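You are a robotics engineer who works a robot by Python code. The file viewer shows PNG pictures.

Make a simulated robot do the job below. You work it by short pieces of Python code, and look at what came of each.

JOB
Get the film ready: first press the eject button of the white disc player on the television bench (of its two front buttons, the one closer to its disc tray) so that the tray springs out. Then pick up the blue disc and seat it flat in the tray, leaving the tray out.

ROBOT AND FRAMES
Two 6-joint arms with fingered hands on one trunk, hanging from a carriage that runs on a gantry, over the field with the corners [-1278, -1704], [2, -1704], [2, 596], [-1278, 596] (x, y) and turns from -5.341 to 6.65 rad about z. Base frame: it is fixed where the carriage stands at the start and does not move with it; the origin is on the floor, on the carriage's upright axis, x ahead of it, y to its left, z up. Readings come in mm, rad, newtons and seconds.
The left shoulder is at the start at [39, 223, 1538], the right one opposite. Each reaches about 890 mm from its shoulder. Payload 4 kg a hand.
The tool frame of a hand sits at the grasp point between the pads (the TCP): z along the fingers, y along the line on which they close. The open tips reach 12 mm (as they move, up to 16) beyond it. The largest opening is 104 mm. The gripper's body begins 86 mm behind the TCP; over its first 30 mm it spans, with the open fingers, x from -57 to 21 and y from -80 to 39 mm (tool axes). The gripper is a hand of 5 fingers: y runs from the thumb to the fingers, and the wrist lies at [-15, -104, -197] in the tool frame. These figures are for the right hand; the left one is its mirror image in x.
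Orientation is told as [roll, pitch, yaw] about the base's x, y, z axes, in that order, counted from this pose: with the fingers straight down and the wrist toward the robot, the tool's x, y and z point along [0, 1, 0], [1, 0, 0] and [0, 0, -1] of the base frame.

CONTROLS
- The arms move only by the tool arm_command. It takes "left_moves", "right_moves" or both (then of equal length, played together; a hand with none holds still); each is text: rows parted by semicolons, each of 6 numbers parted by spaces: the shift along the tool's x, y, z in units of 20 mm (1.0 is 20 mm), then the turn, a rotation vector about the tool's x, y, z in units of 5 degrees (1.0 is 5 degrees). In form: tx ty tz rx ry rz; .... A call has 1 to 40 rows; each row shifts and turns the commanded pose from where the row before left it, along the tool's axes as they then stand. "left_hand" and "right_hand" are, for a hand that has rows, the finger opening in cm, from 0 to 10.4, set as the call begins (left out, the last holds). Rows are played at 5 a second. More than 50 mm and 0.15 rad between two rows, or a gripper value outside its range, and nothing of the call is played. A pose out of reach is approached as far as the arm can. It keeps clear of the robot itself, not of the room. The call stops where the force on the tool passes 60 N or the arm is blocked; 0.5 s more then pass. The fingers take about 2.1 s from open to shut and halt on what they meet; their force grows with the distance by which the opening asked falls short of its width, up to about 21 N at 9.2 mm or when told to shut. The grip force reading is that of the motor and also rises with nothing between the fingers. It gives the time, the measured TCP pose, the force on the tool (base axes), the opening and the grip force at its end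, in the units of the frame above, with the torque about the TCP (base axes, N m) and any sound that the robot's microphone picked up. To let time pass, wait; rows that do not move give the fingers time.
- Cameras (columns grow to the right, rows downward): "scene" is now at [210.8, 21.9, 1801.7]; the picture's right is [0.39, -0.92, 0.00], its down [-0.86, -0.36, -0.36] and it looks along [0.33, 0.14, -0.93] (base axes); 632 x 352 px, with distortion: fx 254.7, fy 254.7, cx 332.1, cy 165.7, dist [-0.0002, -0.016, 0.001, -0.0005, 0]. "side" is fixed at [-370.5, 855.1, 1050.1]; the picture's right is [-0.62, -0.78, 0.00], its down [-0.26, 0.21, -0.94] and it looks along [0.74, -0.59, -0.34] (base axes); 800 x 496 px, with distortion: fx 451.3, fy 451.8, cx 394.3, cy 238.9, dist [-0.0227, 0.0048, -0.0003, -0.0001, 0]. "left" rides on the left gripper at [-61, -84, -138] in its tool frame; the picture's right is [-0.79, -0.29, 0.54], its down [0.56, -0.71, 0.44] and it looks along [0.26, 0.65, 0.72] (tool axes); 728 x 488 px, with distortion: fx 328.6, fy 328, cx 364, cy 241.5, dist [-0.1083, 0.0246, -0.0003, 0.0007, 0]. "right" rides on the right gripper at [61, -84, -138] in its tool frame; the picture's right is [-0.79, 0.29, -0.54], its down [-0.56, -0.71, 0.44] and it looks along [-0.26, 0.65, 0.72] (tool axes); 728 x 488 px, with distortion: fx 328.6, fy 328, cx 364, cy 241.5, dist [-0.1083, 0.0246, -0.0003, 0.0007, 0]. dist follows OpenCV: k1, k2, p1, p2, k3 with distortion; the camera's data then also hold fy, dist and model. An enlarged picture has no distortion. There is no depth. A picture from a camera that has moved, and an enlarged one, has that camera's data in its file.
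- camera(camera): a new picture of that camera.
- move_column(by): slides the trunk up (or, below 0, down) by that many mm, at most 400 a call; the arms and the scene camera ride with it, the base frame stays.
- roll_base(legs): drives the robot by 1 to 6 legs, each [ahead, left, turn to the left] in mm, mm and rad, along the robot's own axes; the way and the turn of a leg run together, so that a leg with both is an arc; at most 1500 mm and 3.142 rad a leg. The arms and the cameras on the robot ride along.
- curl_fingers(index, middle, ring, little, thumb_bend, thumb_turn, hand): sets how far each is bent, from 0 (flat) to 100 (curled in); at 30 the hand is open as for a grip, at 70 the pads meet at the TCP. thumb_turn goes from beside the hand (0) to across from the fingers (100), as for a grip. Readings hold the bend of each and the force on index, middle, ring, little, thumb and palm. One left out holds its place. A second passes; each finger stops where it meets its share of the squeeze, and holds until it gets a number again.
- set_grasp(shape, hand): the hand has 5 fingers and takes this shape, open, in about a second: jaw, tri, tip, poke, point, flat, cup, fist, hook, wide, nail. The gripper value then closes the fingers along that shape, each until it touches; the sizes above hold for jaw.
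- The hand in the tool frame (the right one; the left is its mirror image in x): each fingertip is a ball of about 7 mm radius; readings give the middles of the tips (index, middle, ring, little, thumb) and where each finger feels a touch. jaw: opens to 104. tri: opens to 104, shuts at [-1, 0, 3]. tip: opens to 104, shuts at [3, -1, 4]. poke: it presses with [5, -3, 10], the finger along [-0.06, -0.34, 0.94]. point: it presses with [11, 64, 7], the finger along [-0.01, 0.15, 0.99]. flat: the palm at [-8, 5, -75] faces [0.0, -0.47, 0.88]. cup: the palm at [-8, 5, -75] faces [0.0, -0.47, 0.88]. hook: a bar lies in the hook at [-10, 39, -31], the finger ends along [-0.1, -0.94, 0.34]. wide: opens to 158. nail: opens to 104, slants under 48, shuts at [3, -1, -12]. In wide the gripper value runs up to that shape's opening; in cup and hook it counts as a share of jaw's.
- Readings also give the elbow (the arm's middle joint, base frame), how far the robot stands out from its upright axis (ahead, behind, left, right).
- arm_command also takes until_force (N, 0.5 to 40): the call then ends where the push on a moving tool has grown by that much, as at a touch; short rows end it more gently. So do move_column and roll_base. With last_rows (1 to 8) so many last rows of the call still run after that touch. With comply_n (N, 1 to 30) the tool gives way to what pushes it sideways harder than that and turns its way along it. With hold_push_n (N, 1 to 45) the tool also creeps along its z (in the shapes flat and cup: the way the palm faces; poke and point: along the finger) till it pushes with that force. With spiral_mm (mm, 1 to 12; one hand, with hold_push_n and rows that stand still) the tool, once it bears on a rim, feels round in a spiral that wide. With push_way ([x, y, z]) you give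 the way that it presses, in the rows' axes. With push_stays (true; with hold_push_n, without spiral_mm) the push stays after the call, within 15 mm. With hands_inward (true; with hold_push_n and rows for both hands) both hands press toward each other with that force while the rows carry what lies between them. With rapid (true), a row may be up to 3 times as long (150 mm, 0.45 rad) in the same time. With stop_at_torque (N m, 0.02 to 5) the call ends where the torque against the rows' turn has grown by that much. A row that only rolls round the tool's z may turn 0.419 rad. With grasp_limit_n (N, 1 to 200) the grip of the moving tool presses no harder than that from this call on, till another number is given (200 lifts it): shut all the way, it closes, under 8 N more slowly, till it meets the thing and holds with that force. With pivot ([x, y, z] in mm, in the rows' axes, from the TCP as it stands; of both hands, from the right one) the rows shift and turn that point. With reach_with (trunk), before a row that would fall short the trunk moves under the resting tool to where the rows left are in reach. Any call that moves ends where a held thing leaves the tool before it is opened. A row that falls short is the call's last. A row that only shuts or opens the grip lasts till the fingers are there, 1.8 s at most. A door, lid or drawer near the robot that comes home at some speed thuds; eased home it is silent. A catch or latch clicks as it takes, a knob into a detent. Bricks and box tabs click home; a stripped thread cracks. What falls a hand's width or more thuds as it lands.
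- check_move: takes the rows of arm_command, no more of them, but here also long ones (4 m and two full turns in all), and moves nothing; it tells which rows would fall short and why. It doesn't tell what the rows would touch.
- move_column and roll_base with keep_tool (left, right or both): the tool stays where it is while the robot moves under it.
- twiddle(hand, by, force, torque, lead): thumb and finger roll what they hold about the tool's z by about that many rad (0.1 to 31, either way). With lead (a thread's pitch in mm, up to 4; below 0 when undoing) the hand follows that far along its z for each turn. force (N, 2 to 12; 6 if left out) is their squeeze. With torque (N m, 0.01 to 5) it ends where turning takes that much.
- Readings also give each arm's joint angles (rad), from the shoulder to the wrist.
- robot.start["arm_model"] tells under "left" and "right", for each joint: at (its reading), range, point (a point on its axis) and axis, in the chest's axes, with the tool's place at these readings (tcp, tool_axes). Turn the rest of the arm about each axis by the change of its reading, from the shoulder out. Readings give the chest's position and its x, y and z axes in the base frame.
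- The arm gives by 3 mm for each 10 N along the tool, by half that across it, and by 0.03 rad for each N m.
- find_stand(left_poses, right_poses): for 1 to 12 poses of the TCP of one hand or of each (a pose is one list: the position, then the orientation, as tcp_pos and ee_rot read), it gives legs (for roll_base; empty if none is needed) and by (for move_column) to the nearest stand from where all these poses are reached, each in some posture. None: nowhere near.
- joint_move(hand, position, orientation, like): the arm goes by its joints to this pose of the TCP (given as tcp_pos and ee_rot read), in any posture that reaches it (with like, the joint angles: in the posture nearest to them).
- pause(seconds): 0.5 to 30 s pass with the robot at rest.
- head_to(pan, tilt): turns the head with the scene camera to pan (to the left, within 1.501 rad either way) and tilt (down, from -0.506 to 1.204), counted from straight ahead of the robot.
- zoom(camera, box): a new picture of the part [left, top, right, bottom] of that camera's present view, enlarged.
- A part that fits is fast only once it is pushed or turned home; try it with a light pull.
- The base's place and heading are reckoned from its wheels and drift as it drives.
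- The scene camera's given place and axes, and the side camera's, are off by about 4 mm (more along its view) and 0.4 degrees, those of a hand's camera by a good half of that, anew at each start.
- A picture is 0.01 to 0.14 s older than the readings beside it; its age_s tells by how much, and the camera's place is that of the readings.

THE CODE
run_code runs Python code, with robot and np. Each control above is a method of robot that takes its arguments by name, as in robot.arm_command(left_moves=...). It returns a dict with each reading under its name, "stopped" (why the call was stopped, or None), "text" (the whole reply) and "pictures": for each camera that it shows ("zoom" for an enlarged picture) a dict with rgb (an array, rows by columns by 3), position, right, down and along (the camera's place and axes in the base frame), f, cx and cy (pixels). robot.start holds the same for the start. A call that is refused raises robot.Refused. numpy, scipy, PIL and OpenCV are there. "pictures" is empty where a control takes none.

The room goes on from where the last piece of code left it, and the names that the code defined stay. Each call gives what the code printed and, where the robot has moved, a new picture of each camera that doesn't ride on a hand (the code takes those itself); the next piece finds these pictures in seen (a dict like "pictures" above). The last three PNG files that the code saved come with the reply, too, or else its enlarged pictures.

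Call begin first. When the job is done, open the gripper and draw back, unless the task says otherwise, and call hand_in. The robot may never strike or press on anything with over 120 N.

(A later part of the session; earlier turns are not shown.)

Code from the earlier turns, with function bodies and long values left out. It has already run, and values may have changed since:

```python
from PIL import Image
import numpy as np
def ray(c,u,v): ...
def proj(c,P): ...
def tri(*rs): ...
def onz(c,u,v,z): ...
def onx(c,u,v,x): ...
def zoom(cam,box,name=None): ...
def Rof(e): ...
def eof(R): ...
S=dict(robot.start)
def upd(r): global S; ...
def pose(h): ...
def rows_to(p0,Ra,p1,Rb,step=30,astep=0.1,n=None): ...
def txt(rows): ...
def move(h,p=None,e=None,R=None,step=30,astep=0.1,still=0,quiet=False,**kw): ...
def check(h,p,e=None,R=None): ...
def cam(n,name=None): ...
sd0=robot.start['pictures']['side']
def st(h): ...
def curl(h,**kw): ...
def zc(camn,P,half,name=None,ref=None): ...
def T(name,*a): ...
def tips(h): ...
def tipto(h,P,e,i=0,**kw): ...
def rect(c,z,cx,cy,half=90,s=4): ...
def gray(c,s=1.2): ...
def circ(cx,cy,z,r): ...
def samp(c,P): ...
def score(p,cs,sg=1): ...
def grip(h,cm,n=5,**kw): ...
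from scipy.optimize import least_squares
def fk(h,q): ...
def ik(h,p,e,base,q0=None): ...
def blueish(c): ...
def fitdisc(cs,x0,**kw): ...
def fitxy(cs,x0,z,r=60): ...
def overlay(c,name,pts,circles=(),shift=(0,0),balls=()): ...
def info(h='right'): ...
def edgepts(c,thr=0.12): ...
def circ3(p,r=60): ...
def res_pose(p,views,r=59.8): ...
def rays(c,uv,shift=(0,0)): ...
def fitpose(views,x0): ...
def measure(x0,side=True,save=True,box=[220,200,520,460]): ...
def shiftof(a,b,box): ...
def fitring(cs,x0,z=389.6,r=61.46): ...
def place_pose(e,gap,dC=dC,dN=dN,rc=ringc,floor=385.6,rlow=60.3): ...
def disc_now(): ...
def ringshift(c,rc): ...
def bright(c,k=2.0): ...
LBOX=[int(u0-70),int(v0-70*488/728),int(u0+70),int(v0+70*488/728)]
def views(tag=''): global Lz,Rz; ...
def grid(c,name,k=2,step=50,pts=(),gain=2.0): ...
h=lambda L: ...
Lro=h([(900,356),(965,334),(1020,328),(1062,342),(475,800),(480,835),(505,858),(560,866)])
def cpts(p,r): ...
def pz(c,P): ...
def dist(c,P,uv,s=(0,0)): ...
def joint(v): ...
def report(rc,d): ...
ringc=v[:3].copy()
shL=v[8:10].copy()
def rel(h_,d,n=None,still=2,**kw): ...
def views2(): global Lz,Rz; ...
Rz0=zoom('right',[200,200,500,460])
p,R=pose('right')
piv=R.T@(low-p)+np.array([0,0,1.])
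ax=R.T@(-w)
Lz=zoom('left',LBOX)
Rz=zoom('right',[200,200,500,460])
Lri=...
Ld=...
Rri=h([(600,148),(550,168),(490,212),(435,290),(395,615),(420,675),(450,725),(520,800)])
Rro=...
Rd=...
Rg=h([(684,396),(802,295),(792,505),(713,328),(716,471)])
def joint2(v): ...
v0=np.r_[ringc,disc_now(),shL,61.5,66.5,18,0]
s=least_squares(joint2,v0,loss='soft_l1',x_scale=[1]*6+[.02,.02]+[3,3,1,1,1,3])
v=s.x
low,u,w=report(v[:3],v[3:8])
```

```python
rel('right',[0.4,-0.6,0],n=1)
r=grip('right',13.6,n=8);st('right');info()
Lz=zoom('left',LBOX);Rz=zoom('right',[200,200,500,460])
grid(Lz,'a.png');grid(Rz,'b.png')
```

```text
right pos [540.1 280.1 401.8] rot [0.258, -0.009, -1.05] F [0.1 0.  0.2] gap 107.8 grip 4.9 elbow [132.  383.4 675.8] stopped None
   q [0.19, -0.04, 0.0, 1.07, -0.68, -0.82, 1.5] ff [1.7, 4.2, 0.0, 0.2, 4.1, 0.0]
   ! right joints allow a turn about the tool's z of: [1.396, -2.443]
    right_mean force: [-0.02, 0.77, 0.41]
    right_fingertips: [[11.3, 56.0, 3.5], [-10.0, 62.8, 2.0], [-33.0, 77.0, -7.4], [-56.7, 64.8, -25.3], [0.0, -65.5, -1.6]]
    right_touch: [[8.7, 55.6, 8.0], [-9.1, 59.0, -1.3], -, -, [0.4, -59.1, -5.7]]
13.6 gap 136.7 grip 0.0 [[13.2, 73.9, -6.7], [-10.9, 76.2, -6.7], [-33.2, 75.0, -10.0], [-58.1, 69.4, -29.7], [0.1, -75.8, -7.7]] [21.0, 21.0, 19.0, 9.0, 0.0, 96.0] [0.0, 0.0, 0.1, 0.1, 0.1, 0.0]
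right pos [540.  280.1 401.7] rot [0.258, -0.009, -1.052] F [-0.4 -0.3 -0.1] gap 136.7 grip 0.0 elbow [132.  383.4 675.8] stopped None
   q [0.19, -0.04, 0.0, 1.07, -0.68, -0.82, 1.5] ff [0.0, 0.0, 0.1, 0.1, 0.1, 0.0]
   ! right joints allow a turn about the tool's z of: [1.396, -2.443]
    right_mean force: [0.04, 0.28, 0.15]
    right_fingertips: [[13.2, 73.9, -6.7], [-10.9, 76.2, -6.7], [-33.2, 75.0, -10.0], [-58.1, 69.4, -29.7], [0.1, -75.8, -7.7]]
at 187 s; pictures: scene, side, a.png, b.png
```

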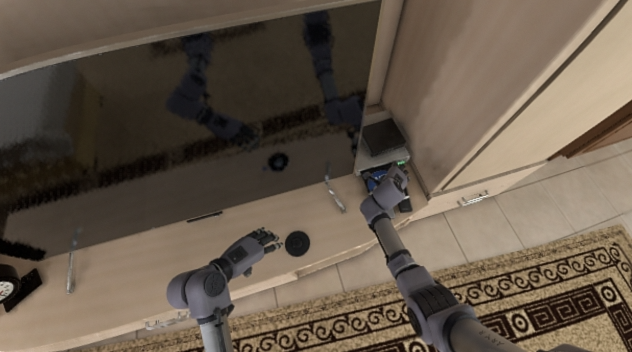

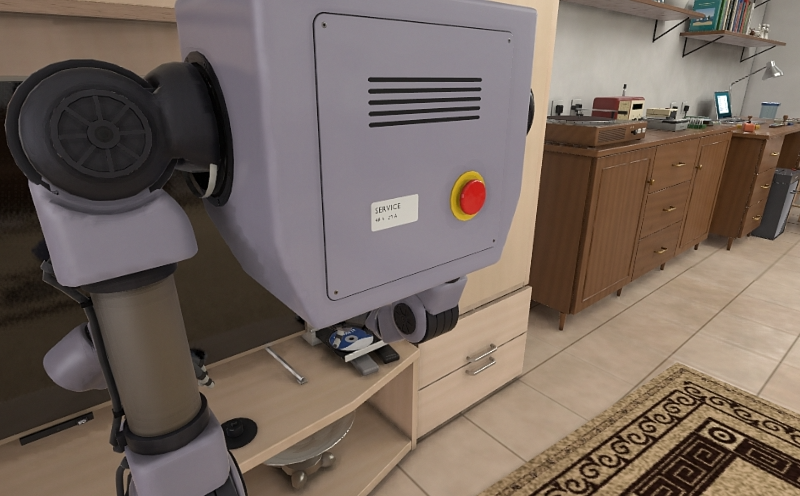

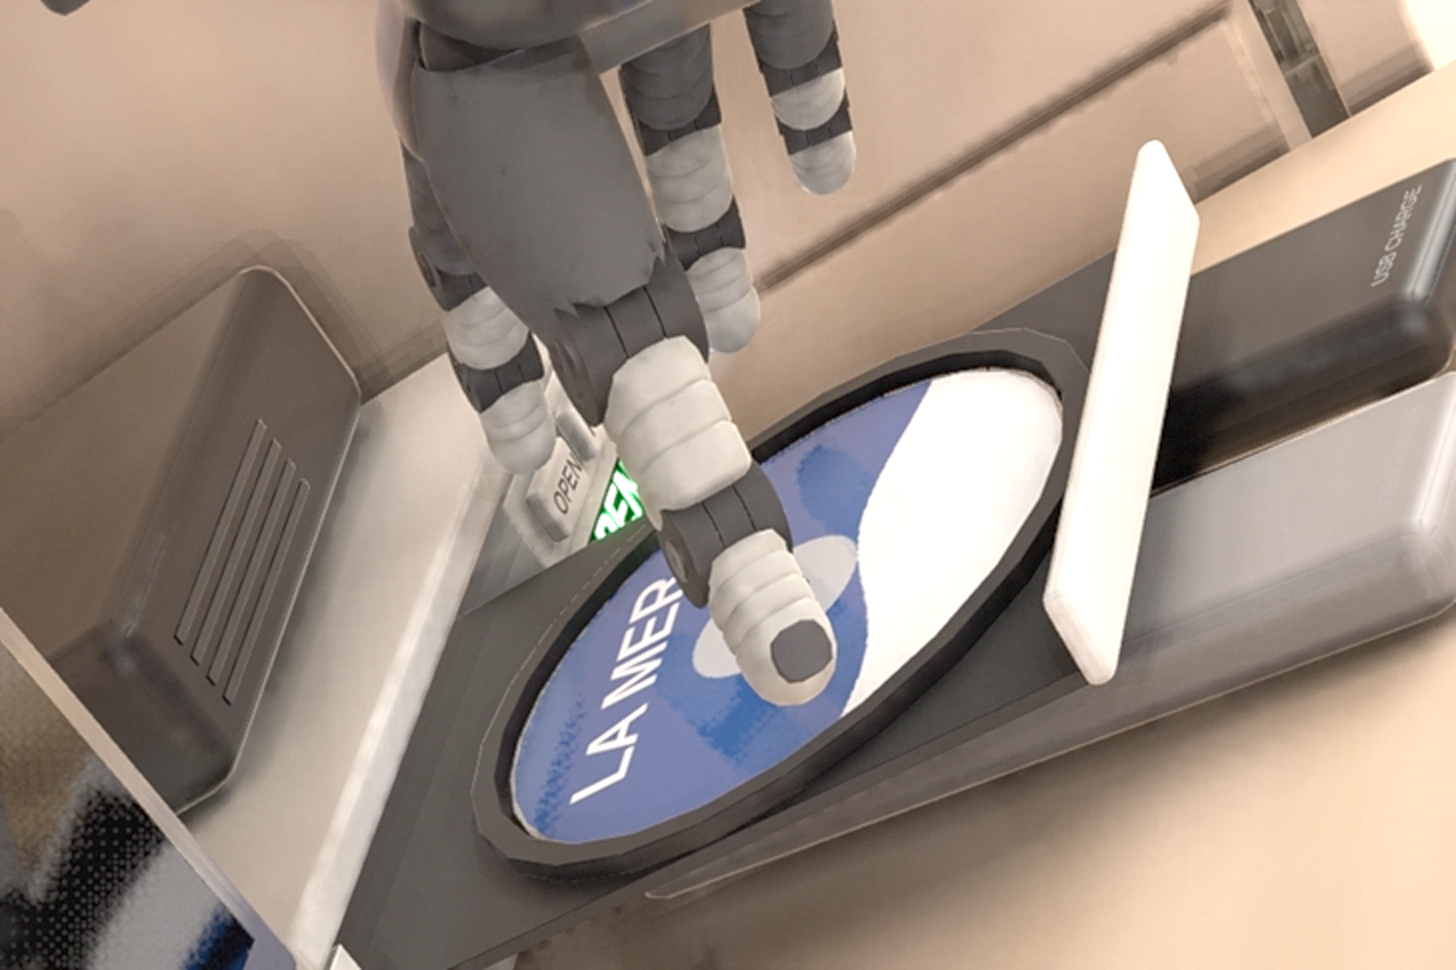

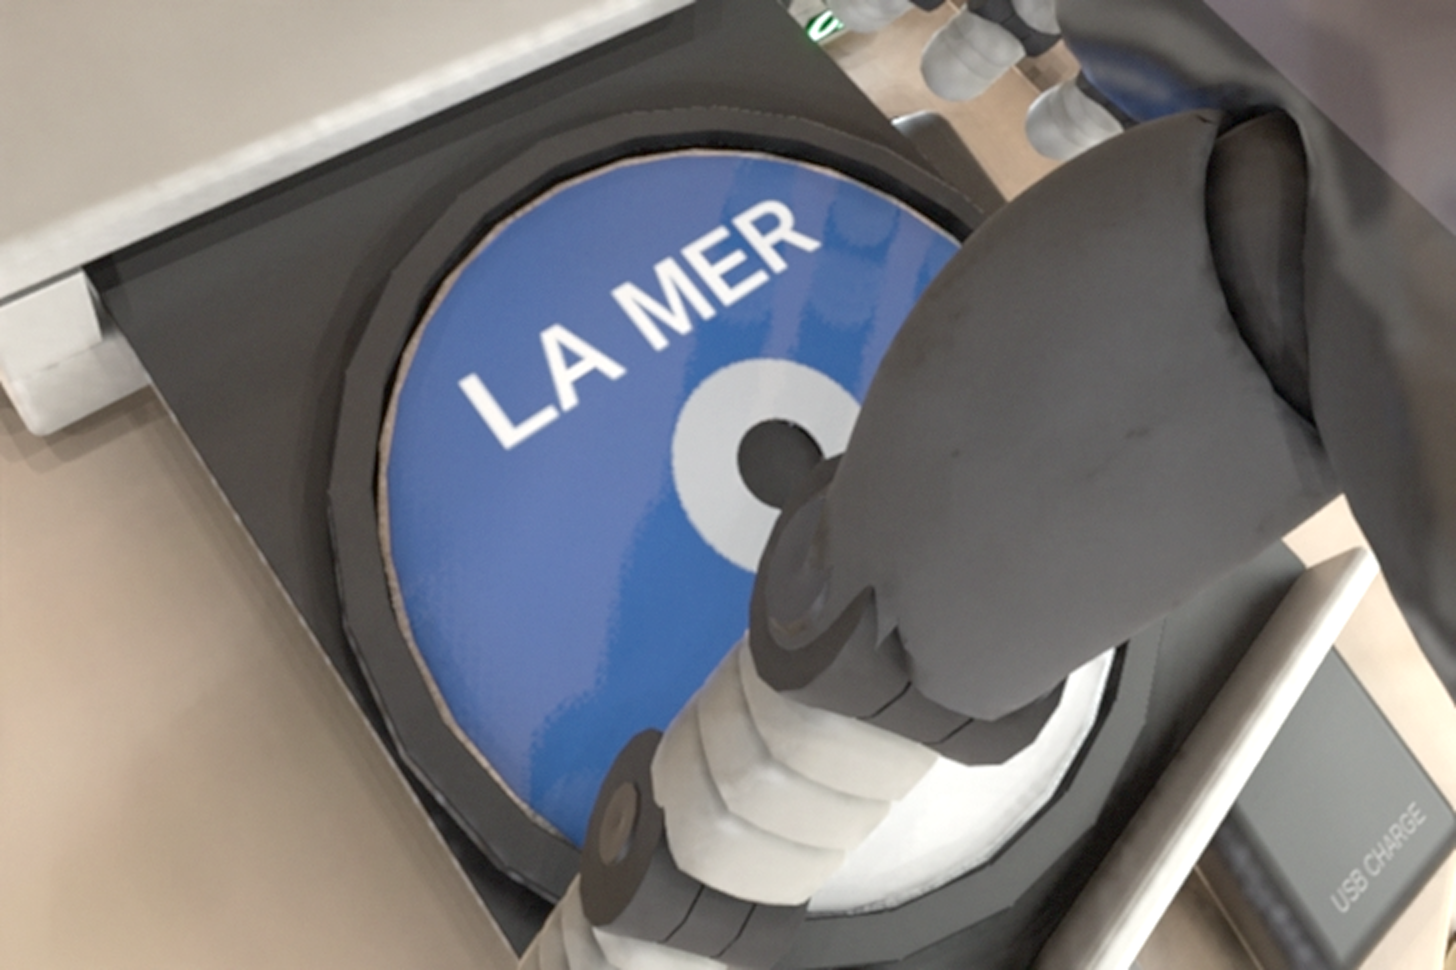

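```python
p,R=pose('right')
move('right',p+[-5,0,60],step=8,quiet=True,until_force=5)
move('right',[430,275,510],e=[0,0,-0.7],step=15,astep=0.07,still=2)
r=upd(robot.pause(seconds=3))
Lz=zoom('left',LBOX);grid(Lz,'a.png',gain=1.6)
Ff=cam('right');Fz=zc('right',[532,276,390],130,None,Ff);grid(Fz,'b.png',gain=1.8)
```

```text
right pos [432.1 276.3 509.9] rot [0.003, -0.002, -0.705] F [ 0.3 -0.3  0.4] gap 136.7 grip 0.0 elbow [ 38.4 390.4 664.1] stopped None
   q [-0.1, -0.06, 0.0, 1.83, -0.48, -1.23, 0.73] ff [0.0, 0.1, 0.0, 0.0, 0.0, 0.0]
   ! right joints allow a turn about the tool's z of: [1.396, -2.618]
at 195 s; pictures: scene, side, a.png, b.png
```

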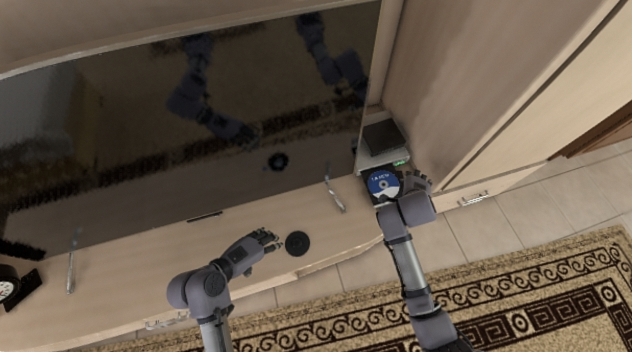

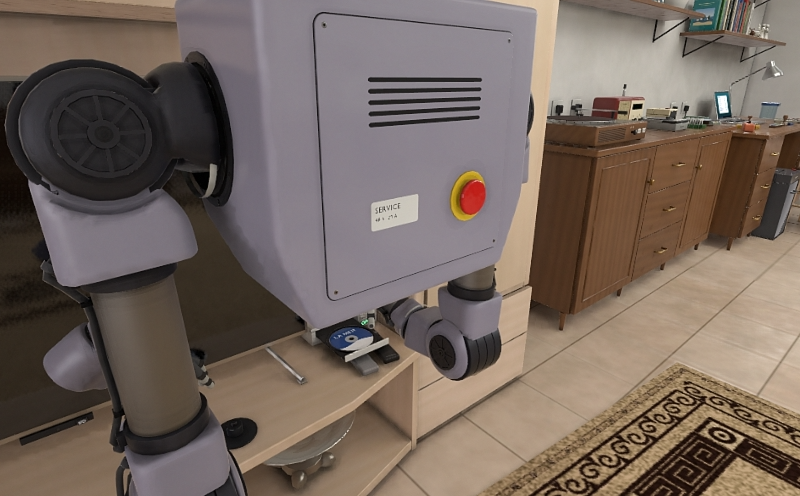

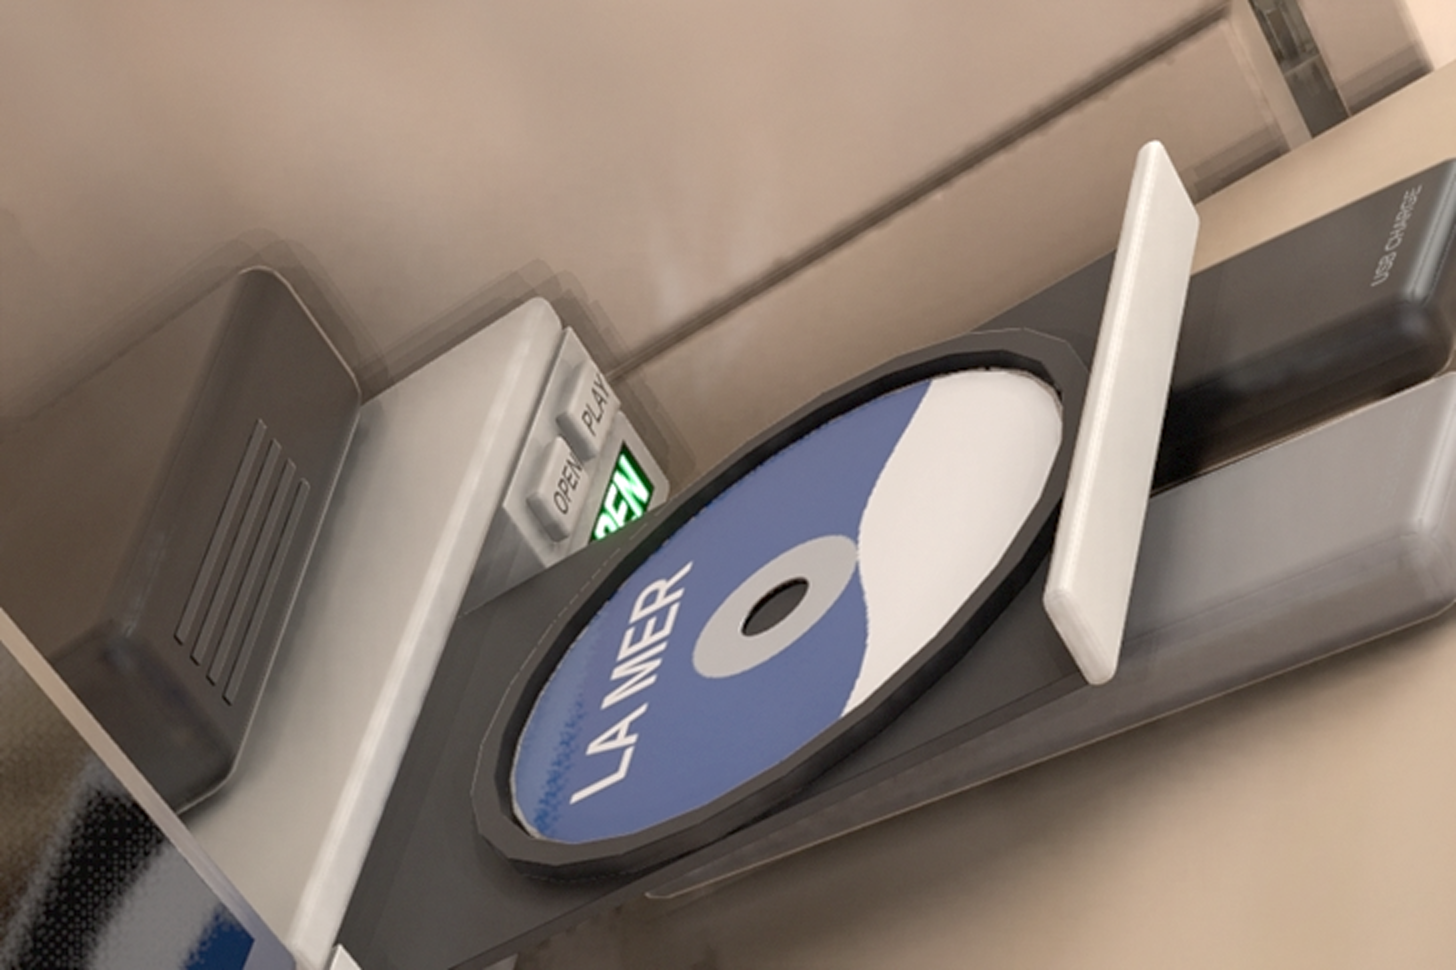

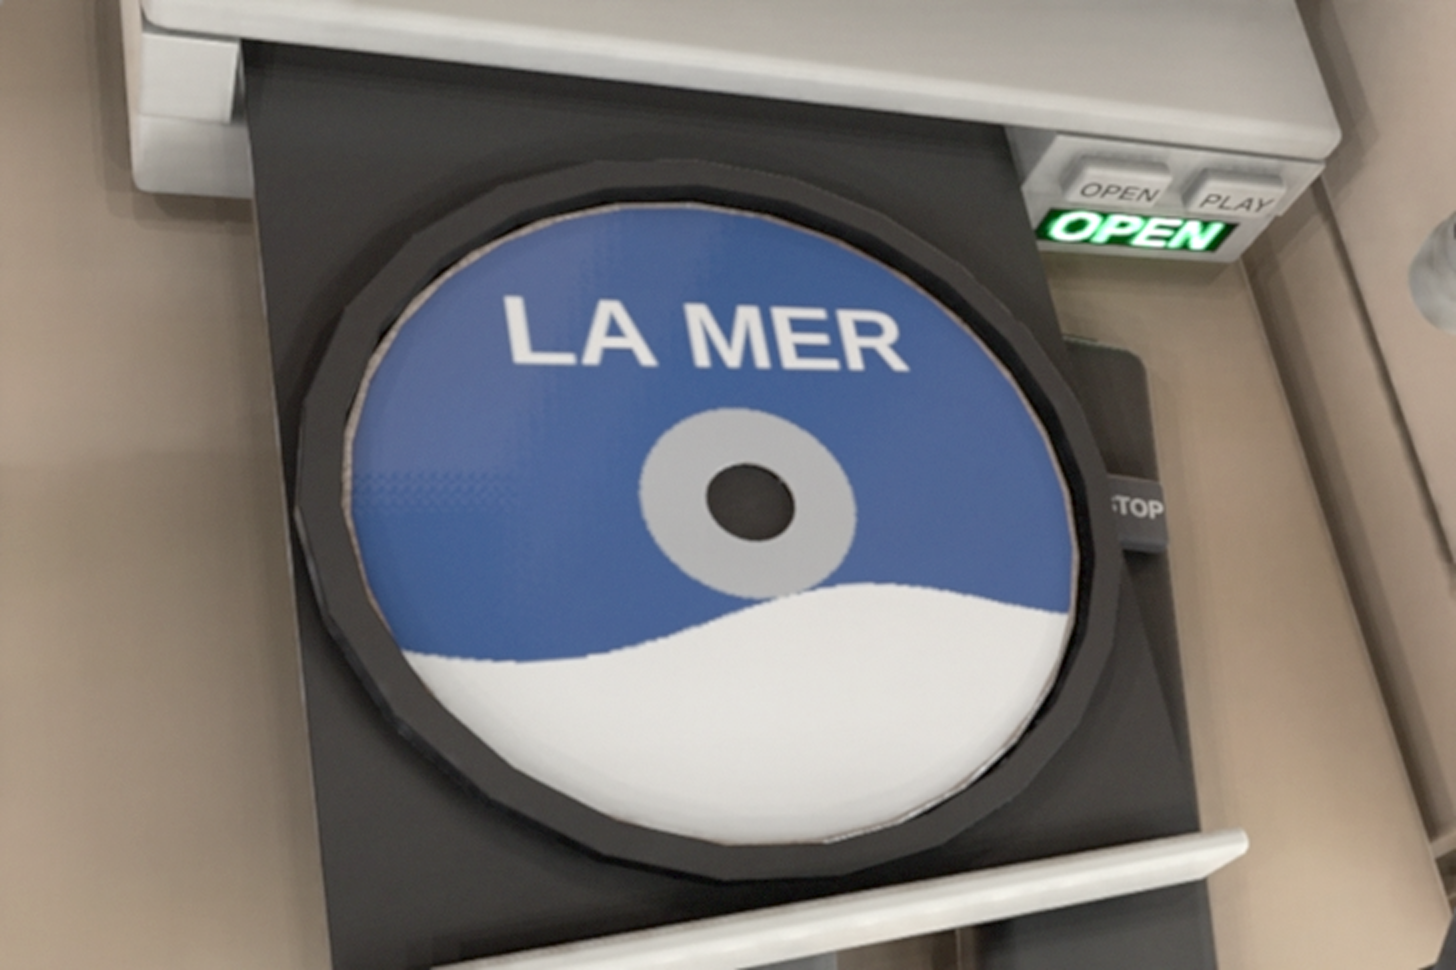

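```python
move('right',[290,280,520],e=[0,0,0],step=20)
move('left',[250,900,510],e=[0,0,0],step=25)
r=upd(robot.move_column(by=300));st('right');st('left')
r=upd(robot.pause(seconds=2))
zoom('side',[285,265,415,385],'a.png')
e_=cam('side');Image.fromarray(np.hstack([sd0['rgb'][250:496,150:450],e_['rgb'][250:496,150:450]])).resize((1500,615)).save('b.png')
```

```text
right pos [288.7 277.4 518. ] rot [0.0, 0.004, 0.004] F [ 0.6 -0.2  0.9] gap 136.7 grip 0.0 elbow [-135.   273.9  721.2] stopped None
   q [-0.64, 0.29, 0.0, 2.27, 0.1, -0.98, 0.22] ff [0.0, 0.0, 0.1, 0.0, 0.1, 0.0]
   ! right joints allow a turn about the tool's z of: [0.873, -2.094]
left pos [249.3 903.  510.2] rot [-0.003, -0.001, -0.001] F [ 0.7 -0.2  0.6] gap 103.8 grip 0.0 elbow [-168.8  900.3  743. ] stopped None
   q [-0.76, 0.25, 0.0, 2.29, 0.06, -0.89, 0.21] ff [0.0, 0.0, 0.0, 0.0, 0.0, 0.0]
   ! left joints allow a turn about the tool's z of: [2.094, -0.698]
right pos [287.1 278.5 817.2] rot [0.002, 0.004, 0.002] F [-0.2 -0.6  0.3] gap 136.7 grip 0.2 elbow [-133.1  268.6 1022. ] stopped None
   q [-0.64, 0.29, 0.0, 2.28, 0.1, -0.98, 0.23] ff [0.0, 0.0, 0.0, 0.0, 0.1, 0.1]
left pos [248.6 902.4 810.6] rot [-0.003, 0.001, -0.001] F [-0.6 -0.9 -0.4] gap 103.8 grip 0.1 elbow [-170.4  899.2 1041.4] stopped None
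   q [-0.76, 0.25, 0.0, 2.3, 0.06, -0.89, 0.21] ff [0.1, 0.0, 0.0, 0.1, 0.0, 0.0]
at 206 s; pictures: scene, side, a.png, b.png
```

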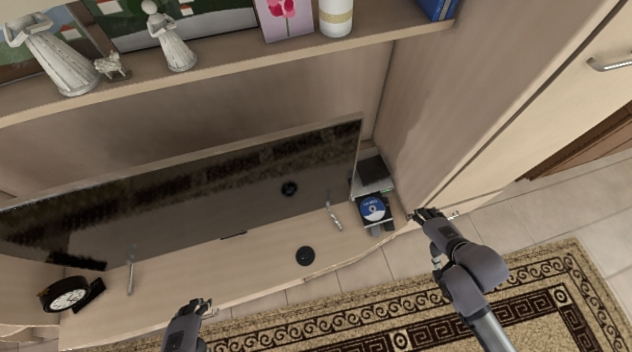

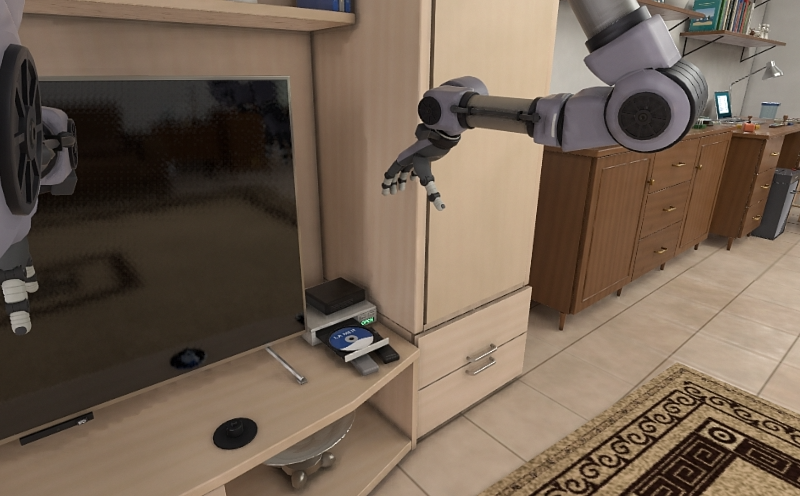

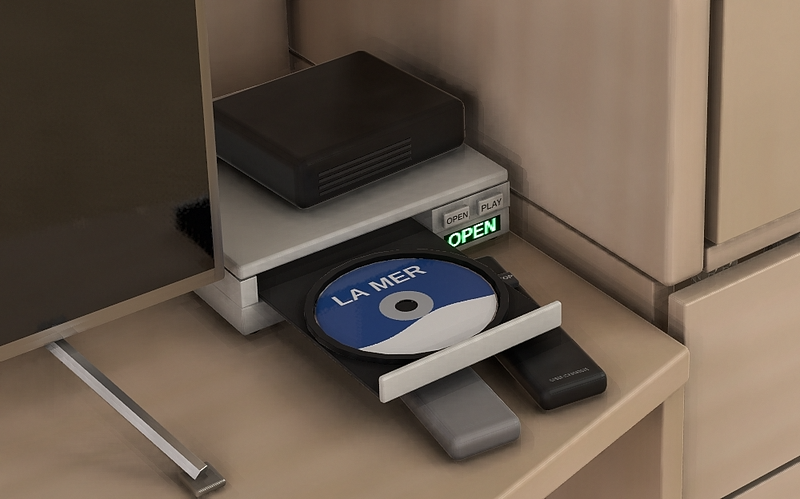

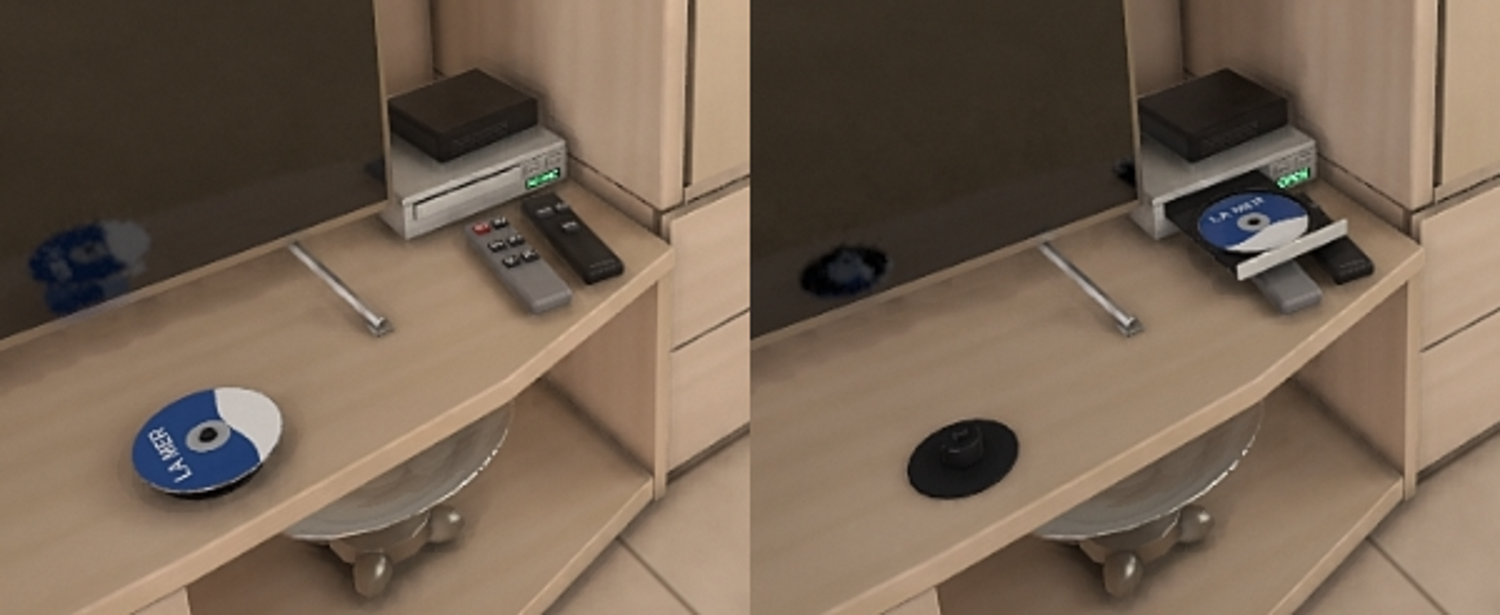

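Request:
hand_in()

```text
Handed in.
```

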